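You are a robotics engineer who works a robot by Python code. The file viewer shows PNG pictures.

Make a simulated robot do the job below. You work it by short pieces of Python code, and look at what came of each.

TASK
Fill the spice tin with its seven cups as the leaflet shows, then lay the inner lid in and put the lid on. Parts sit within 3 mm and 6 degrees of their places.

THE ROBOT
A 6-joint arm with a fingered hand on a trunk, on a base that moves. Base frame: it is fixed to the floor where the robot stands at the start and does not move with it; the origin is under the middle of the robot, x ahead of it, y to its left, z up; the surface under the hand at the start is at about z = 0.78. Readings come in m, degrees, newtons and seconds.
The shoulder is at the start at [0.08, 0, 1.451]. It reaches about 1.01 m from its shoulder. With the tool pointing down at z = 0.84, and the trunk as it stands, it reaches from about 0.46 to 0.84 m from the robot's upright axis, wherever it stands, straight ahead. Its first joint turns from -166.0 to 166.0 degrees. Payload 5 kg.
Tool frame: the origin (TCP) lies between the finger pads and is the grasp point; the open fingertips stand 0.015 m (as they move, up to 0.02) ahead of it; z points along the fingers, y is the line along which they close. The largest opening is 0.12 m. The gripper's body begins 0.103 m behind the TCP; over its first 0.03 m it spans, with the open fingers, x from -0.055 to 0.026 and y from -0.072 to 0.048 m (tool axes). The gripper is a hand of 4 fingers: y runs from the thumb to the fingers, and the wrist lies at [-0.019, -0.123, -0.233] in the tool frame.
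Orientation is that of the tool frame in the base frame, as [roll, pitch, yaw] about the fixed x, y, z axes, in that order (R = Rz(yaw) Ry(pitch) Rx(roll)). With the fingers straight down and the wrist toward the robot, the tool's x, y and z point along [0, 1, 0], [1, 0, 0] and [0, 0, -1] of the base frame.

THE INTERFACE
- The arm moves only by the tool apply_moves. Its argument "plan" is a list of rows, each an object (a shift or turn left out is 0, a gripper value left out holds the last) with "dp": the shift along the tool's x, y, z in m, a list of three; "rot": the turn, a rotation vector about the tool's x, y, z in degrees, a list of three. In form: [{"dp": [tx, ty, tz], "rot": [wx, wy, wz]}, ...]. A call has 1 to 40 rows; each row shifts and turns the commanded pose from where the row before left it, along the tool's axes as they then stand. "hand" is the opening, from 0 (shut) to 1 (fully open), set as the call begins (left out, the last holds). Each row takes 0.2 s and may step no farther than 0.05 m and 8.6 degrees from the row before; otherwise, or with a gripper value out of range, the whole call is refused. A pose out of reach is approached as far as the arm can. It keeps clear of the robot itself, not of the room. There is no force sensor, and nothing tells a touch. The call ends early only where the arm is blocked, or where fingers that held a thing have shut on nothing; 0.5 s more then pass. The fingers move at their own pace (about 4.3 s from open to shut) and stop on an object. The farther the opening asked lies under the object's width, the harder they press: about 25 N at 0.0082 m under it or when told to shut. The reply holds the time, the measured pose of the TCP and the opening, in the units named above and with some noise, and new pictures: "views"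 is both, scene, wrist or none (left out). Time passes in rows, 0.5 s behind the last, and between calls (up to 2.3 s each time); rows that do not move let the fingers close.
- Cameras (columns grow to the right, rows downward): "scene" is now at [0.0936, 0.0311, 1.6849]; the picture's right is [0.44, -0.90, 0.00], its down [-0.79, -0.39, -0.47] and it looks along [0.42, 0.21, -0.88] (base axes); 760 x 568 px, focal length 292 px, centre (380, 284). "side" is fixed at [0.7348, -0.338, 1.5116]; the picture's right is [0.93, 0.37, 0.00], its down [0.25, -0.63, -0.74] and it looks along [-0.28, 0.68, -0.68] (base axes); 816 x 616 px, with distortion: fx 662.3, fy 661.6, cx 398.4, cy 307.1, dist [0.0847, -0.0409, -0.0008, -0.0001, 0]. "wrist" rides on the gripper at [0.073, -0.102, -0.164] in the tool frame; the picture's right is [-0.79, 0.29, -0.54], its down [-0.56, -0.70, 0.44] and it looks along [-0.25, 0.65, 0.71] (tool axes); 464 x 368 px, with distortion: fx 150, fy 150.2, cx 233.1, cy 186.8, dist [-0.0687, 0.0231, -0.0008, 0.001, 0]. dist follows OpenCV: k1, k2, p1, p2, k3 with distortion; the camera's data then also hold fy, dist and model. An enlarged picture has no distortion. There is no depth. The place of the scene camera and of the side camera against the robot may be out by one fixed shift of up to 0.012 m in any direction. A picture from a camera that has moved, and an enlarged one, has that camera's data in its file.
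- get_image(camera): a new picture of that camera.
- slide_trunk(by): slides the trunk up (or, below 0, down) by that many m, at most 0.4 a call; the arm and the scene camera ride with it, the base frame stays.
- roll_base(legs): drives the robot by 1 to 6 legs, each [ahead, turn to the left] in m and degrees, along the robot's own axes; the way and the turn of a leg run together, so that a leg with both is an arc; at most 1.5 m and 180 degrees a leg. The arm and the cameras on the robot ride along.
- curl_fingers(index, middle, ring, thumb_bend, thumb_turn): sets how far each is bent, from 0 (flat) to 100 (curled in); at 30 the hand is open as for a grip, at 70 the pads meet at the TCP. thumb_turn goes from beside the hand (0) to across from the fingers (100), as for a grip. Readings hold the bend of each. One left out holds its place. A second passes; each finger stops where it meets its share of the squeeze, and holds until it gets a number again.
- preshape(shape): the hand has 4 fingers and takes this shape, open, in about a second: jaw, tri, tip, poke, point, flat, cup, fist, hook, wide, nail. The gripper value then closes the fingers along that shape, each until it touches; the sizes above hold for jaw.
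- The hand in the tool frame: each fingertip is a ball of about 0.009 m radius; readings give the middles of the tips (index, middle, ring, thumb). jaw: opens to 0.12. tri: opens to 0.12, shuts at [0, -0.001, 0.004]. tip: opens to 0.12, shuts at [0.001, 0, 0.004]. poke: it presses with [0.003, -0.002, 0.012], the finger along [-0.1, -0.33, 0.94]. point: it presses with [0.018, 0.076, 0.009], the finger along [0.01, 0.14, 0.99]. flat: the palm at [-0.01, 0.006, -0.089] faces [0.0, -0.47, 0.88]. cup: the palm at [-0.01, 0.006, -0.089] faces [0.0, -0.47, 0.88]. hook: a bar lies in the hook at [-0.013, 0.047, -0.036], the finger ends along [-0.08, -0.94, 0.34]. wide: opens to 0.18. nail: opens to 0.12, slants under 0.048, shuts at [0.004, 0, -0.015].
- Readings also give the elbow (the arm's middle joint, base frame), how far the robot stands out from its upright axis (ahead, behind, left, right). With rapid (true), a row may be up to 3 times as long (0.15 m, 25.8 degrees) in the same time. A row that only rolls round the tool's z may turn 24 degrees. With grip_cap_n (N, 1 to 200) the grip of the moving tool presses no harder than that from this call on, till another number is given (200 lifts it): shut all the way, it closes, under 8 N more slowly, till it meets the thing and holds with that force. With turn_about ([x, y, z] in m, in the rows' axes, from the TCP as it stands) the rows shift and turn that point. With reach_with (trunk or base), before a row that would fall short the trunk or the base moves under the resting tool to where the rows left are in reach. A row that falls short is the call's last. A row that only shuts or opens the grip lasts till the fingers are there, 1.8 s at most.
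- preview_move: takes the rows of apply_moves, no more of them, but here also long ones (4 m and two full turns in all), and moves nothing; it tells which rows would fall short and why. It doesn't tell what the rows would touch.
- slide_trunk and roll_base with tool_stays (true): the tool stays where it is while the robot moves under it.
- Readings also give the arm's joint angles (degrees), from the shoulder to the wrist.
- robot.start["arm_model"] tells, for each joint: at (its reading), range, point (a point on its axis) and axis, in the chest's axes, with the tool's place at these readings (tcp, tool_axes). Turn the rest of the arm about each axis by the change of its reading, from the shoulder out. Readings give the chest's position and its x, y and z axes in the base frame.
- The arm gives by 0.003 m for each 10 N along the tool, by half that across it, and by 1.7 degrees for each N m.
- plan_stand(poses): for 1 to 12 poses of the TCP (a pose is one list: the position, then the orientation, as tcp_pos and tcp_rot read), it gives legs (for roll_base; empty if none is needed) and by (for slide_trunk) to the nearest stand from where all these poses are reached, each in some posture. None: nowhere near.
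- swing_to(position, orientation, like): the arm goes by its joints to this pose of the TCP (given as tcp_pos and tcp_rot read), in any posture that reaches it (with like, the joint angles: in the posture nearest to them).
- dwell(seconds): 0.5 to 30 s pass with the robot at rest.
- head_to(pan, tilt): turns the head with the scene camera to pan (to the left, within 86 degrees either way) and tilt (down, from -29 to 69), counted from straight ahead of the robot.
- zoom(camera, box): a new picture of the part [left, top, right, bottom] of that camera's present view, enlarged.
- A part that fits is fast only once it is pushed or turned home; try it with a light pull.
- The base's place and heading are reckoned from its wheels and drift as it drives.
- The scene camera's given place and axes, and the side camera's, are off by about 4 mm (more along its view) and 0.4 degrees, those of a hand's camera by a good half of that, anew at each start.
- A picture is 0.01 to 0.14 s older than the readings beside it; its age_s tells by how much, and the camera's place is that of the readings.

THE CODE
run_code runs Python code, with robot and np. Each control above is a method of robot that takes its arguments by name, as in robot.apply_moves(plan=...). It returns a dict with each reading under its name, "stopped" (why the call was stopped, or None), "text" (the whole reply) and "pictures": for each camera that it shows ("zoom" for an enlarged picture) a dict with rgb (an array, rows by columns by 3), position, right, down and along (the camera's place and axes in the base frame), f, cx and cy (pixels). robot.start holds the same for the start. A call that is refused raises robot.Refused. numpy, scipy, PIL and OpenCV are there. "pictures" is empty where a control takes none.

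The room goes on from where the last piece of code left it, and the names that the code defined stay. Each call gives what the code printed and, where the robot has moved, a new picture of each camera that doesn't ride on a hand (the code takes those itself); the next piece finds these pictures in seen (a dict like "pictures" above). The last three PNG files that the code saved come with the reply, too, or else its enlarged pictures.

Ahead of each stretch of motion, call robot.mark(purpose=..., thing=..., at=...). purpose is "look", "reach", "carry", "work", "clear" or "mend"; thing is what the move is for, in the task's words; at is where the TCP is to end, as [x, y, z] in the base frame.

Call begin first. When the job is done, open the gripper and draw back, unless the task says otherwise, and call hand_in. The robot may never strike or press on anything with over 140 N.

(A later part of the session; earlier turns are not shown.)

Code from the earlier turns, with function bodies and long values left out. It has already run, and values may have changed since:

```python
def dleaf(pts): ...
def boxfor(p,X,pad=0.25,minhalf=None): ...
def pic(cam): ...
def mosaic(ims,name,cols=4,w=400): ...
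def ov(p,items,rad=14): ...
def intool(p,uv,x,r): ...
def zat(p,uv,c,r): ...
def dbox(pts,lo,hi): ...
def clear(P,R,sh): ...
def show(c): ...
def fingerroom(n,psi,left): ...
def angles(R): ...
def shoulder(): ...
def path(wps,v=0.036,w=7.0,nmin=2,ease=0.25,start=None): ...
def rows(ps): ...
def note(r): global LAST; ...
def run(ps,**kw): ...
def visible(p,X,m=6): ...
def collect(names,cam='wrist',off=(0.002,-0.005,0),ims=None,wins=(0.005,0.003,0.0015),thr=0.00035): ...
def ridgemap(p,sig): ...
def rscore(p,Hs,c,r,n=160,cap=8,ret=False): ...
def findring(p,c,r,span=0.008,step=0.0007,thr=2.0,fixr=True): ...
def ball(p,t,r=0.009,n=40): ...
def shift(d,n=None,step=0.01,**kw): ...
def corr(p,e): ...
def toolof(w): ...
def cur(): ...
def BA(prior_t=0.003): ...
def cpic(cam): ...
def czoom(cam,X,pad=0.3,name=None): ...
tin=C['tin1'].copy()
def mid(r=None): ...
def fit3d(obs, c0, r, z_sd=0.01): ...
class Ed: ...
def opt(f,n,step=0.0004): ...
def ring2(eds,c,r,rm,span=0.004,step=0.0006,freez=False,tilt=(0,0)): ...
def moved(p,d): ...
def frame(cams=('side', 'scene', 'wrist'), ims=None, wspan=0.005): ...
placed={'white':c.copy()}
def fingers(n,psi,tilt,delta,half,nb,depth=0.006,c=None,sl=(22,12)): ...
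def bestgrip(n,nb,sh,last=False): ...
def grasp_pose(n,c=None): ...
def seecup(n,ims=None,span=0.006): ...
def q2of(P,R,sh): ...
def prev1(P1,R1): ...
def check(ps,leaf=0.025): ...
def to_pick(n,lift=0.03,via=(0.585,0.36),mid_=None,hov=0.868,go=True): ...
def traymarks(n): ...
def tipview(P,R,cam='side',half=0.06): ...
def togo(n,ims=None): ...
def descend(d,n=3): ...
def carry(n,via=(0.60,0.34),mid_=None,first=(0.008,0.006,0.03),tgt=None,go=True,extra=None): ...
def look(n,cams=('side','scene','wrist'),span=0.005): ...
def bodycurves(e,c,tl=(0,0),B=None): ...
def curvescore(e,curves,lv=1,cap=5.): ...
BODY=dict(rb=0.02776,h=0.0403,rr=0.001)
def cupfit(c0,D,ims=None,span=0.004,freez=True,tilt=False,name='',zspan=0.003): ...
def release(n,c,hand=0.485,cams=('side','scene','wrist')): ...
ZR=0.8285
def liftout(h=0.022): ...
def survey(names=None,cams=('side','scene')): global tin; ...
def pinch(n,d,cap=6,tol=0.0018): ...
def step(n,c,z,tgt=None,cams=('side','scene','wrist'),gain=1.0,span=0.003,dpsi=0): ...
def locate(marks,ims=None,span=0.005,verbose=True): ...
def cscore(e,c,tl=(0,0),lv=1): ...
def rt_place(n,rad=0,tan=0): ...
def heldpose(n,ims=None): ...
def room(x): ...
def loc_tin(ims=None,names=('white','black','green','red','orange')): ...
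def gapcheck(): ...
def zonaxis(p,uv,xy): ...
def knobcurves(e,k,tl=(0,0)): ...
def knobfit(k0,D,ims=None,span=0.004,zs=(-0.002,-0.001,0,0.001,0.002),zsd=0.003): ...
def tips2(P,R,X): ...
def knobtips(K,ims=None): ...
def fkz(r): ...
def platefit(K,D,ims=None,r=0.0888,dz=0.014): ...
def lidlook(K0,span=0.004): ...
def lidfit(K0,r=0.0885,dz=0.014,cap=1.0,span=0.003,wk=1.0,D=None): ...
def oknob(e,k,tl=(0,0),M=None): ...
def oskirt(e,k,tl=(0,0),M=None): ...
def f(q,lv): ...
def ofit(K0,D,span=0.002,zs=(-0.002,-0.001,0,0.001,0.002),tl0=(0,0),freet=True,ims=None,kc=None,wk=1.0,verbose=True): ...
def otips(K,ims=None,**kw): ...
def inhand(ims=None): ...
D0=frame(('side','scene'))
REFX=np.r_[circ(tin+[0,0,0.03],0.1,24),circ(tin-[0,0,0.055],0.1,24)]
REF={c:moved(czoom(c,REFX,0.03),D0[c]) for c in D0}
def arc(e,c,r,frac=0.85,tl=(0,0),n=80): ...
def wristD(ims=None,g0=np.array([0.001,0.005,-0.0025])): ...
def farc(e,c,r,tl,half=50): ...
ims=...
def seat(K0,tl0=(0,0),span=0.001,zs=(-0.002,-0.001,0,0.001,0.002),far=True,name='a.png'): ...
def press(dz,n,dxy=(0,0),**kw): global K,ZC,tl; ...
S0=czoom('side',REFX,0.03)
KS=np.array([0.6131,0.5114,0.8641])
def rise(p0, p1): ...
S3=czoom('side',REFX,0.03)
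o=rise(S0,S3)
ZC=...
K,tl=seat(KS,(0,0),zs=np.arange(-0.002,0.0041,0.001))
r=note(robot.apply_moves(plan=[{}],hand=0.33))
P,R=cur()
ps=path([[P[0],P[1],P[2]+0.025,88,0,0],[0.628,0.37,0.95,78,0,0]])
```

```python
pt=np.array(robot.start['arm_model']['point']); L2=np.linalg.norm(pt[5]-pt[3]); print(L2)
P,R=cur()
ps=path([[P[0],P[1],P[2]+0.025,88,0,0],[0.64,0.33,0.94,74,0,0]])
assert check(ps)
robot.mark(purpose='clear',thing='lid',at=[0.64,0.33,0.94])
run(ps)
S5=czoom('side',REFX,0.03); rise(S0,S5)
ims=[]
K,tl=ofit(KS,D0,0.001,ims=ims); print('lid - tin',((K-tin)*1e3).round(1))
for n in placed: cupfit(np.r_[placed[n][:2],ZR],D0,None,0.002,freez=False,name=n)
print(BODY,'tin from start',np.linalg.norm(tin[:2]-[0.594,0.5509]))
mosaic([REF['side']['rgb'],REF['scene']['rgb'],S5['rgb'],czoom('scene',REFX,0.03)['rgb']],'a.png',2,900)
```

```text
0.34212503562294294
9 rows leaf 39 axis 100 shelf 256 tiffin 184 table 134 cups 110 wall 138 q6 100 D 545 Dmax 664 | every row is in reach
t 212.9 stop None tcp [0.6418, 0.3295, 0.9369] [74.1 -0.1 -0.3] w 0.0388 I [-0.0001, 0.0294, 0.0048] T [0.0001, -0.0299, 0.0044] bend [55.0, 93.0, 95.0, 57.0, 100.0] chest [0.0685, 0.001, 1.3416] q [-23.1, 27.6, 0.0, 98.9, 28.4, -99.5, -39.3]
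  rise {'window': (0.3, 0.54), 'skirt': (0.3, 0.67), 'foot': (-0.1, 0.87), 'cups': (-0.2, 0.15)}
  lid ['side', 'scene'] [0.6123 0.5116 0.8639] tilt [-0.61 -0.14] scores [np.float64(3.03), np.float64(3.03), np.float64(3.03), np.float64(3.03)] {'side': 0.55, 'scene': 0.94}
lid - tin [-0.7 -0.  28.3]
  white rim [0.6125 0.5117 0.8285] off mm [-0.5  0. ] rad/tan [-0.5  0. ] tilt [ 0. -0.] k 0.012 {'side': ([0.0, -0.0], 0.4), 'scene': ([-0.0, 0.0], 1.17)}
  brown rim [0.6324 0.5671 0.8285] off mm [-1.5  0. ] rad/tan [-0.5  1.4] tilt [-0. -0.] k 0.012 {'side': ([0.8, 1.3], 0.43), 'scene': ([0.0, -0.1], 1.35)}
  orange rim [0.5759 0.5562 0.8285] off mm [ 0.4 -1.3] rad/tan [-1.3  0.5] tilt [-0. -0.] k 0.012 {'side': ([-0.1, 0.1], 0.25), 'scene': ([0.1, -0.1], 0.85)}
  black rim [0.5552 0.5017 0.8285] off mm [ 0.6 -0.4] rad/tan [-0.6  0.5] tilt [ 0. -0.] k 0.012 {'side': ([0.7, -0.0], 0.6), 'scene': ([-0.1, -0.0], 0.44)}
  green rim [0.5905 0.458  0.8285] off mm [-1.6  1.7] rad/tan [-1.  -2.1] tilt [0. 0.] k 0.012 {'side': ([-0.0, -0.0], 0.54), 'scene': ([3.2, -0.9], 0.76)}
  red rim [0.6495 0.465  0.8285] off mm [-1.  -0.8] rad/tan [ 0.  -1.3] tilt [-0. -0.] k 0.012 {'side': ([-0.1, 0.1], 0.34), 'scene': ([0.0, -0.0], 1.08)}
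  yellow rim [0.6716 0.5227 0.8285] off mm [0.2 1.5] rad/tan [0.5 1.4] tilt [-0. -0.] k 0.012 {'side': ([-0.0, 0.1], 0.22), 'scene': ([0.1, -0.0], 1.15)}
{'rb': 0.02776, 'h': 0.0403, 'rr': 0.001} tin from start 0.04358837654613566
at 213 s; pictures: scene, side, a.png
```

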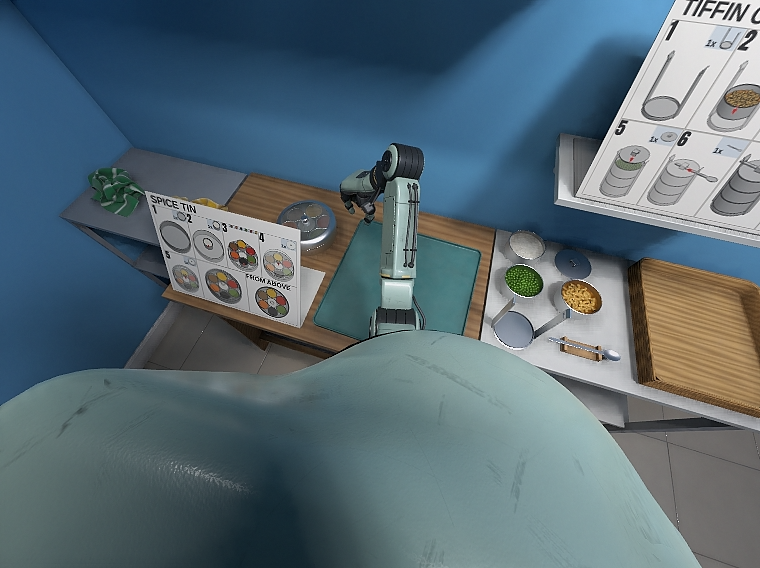

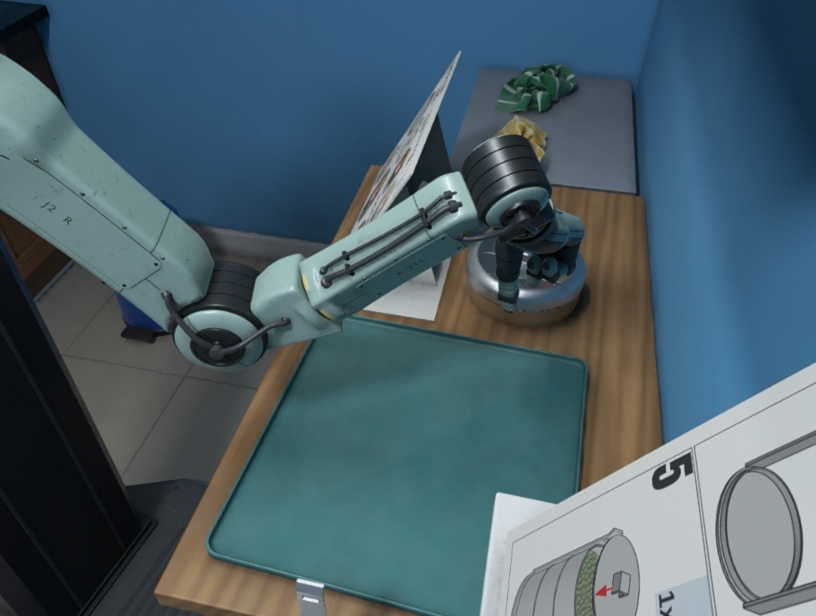

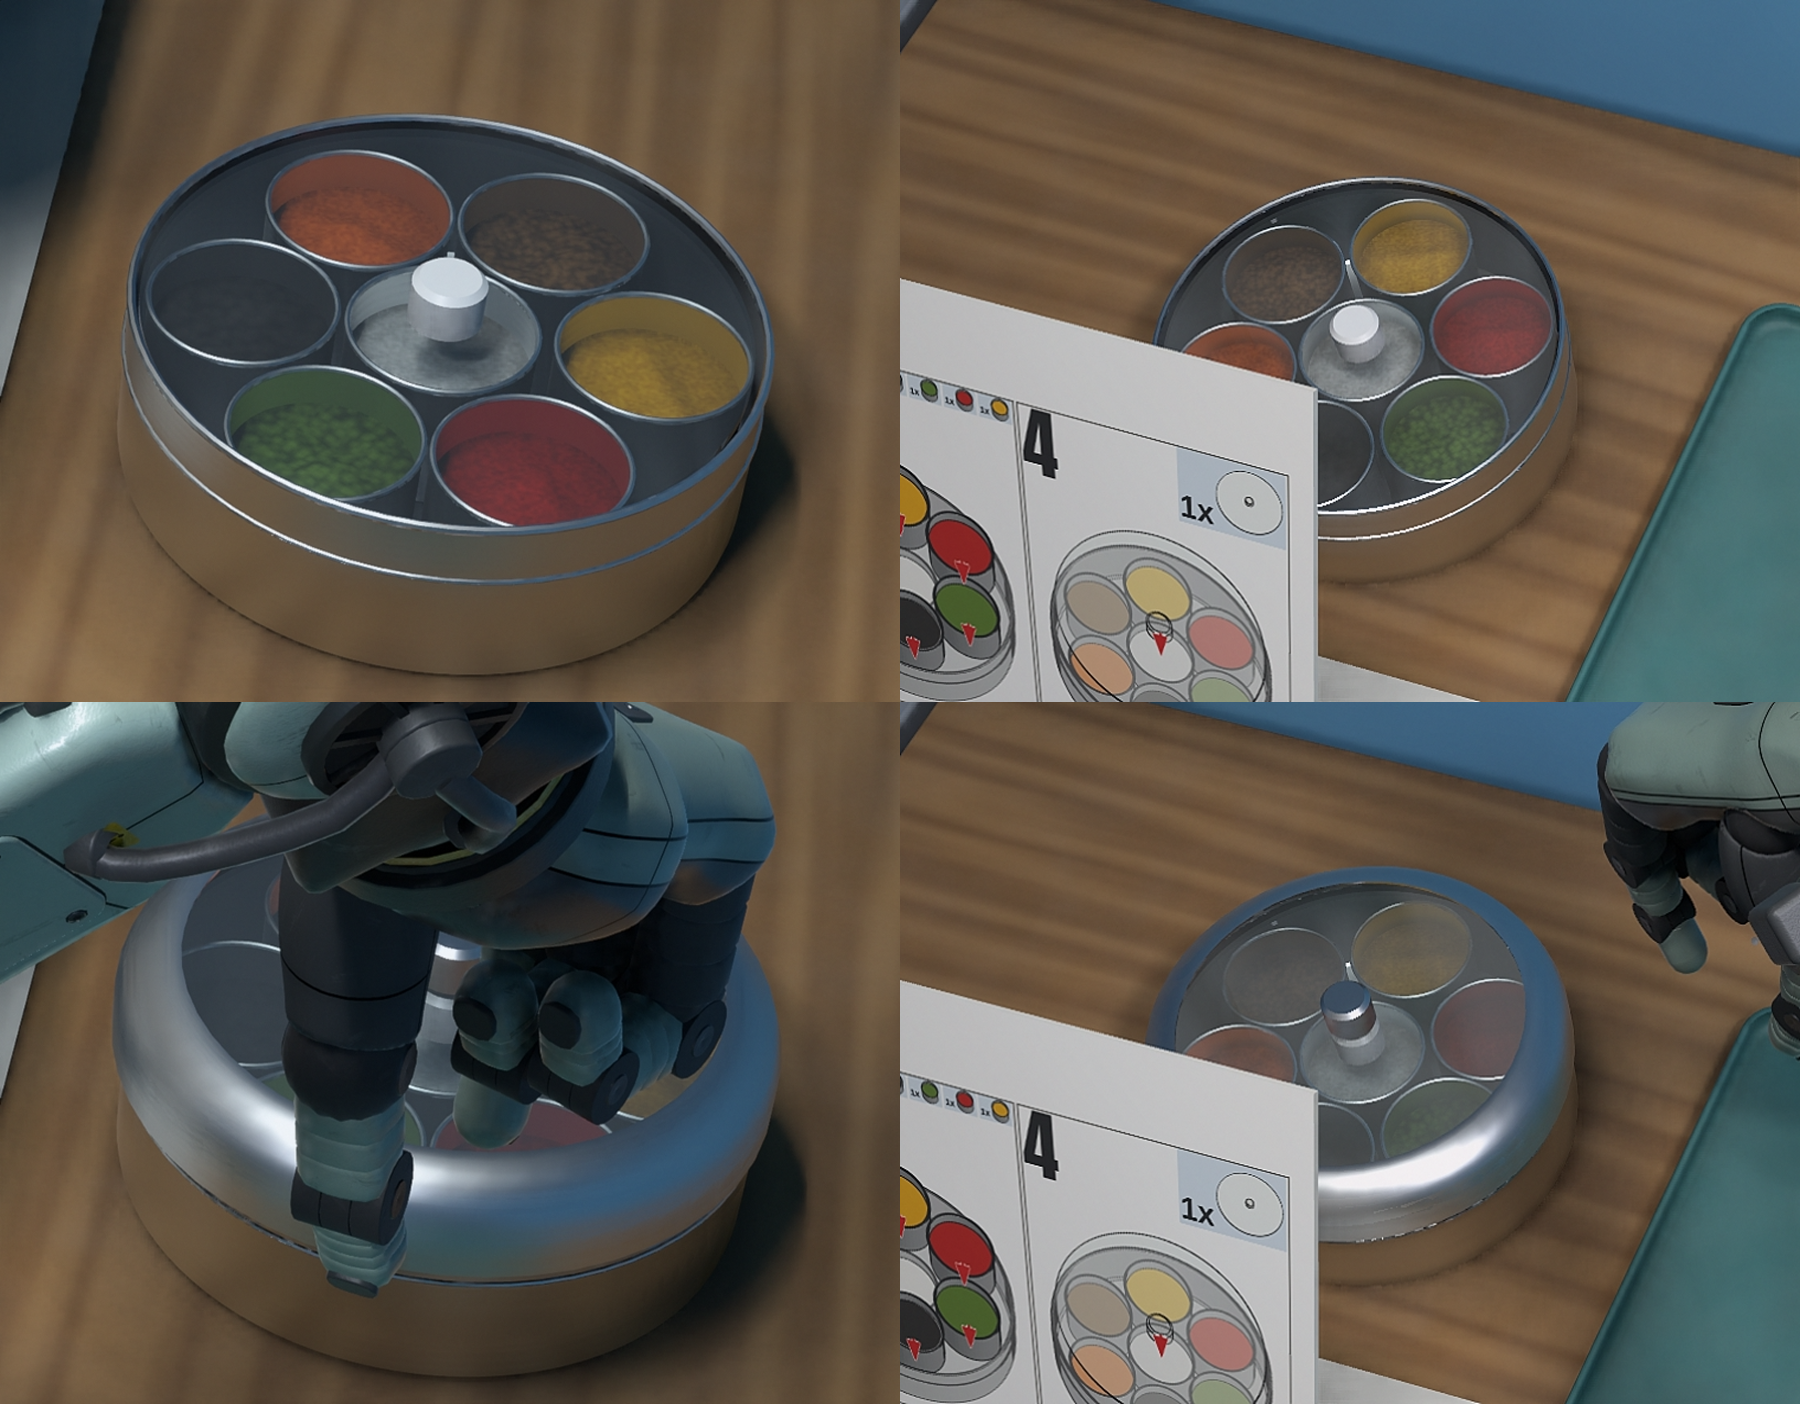

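```python
for n in placed: cupfit(np.r_[placed[n][:2],ZR],{'scene':D0['scene']},None,0.003,freez=False,name=n)
mosaic([czoom('scene',REFX,0.03)['rgb'],robot.zoom(camera='scene',box=[195,262,300,325])['pictures']['zoom']['rgb'],czoom('wrist',REFX,0.05)['rgb']],'a.png',3,660)
```

```text
white rim [0.6117 0.5108 0.8285] off mm [-1.3 -0.9] rad/tan [-1.3 -0.9] tilt [-0.  0.] k 0.012 {'scene': ([0.0, 0.0], 1.17)}
  brown rim [0.6325 0.567  0.8285] off mm [-1.5 -0. ] rad/tan [-0.5  1.3] tilt [ 0. -0.] k 0.012 {'scene': ([0.0, 0.0], 1.36)}
  orange rim [0.576  0.5561 0.8285] off mm [ 0.5 -1.4] rad/tan [-1.4  0.5] tilt [-0.  0.] k 0.012 {'scene': ([0.0, 0.0], 0.85)}
  black rim [0.5547 0.5029 0.8285] off mm [0.1 0.8] rad/tan [-0.3 -0.8] tilt [0. 0.] k 0.012 {'scene': ([0.0, 0.0], 0.35)}
  green rim [0.5938 0.4571 0.8285] off mm [1.7 0.8] rad/tan [-1.4  1.3] tilt [-0.  0.] k 0.012 {'scene': ([0.0, 0.0], 0.76)}
  red rim [0.6495 0.465  0.8285] off mm [-1.  -0.9] rad/tan [ 0.1 -1.3] tilt [-0.  0.] k 0.012 {'scene': ([0.0, 0.0], 1.08)}
  yellow rim [0.6717 0.5227 0.8285] off mm [0.3 1.4] rad/tan [0.5 1.4] tilt [ 0. -0.] k 0.012 {'scene': ([0.0, 0.0], 1.15)}
at 213 s; pictures: a.png
```

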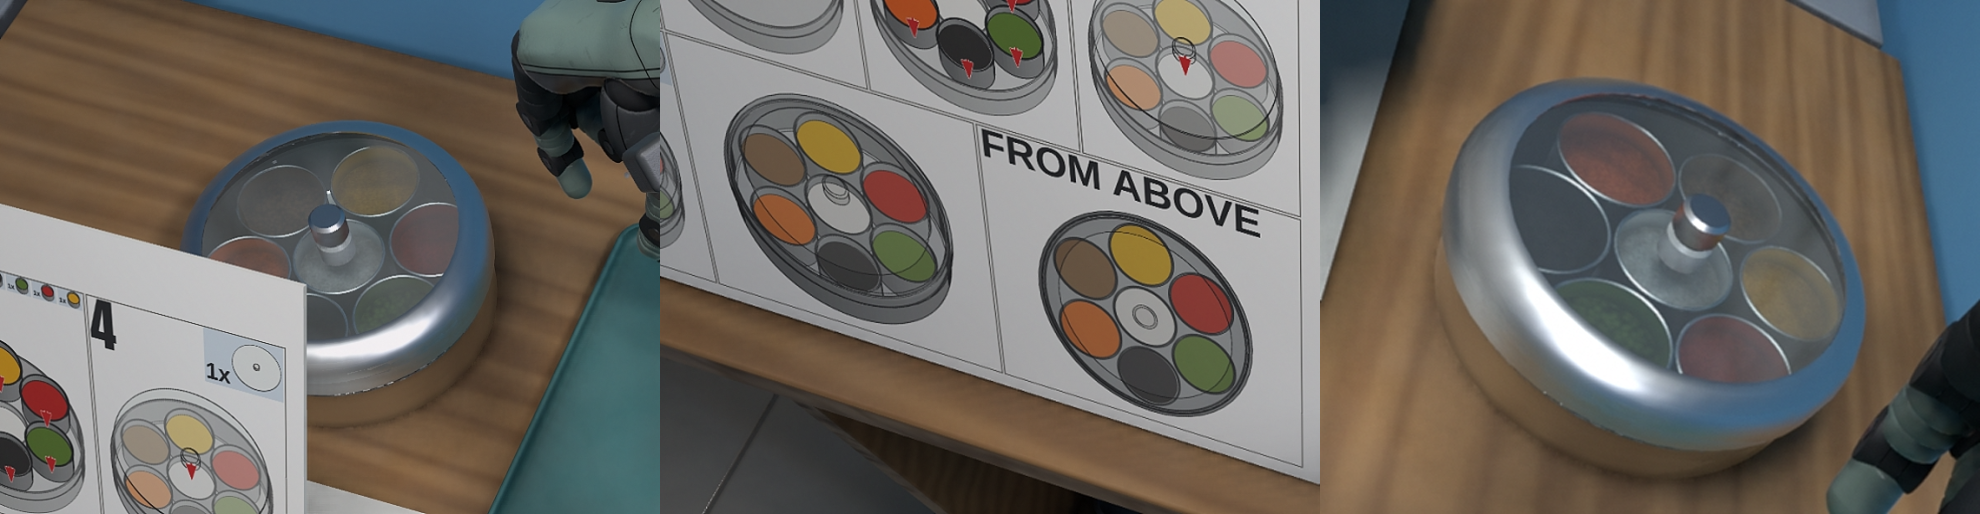

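Request:
hand_in()

```text
Handed in.
```

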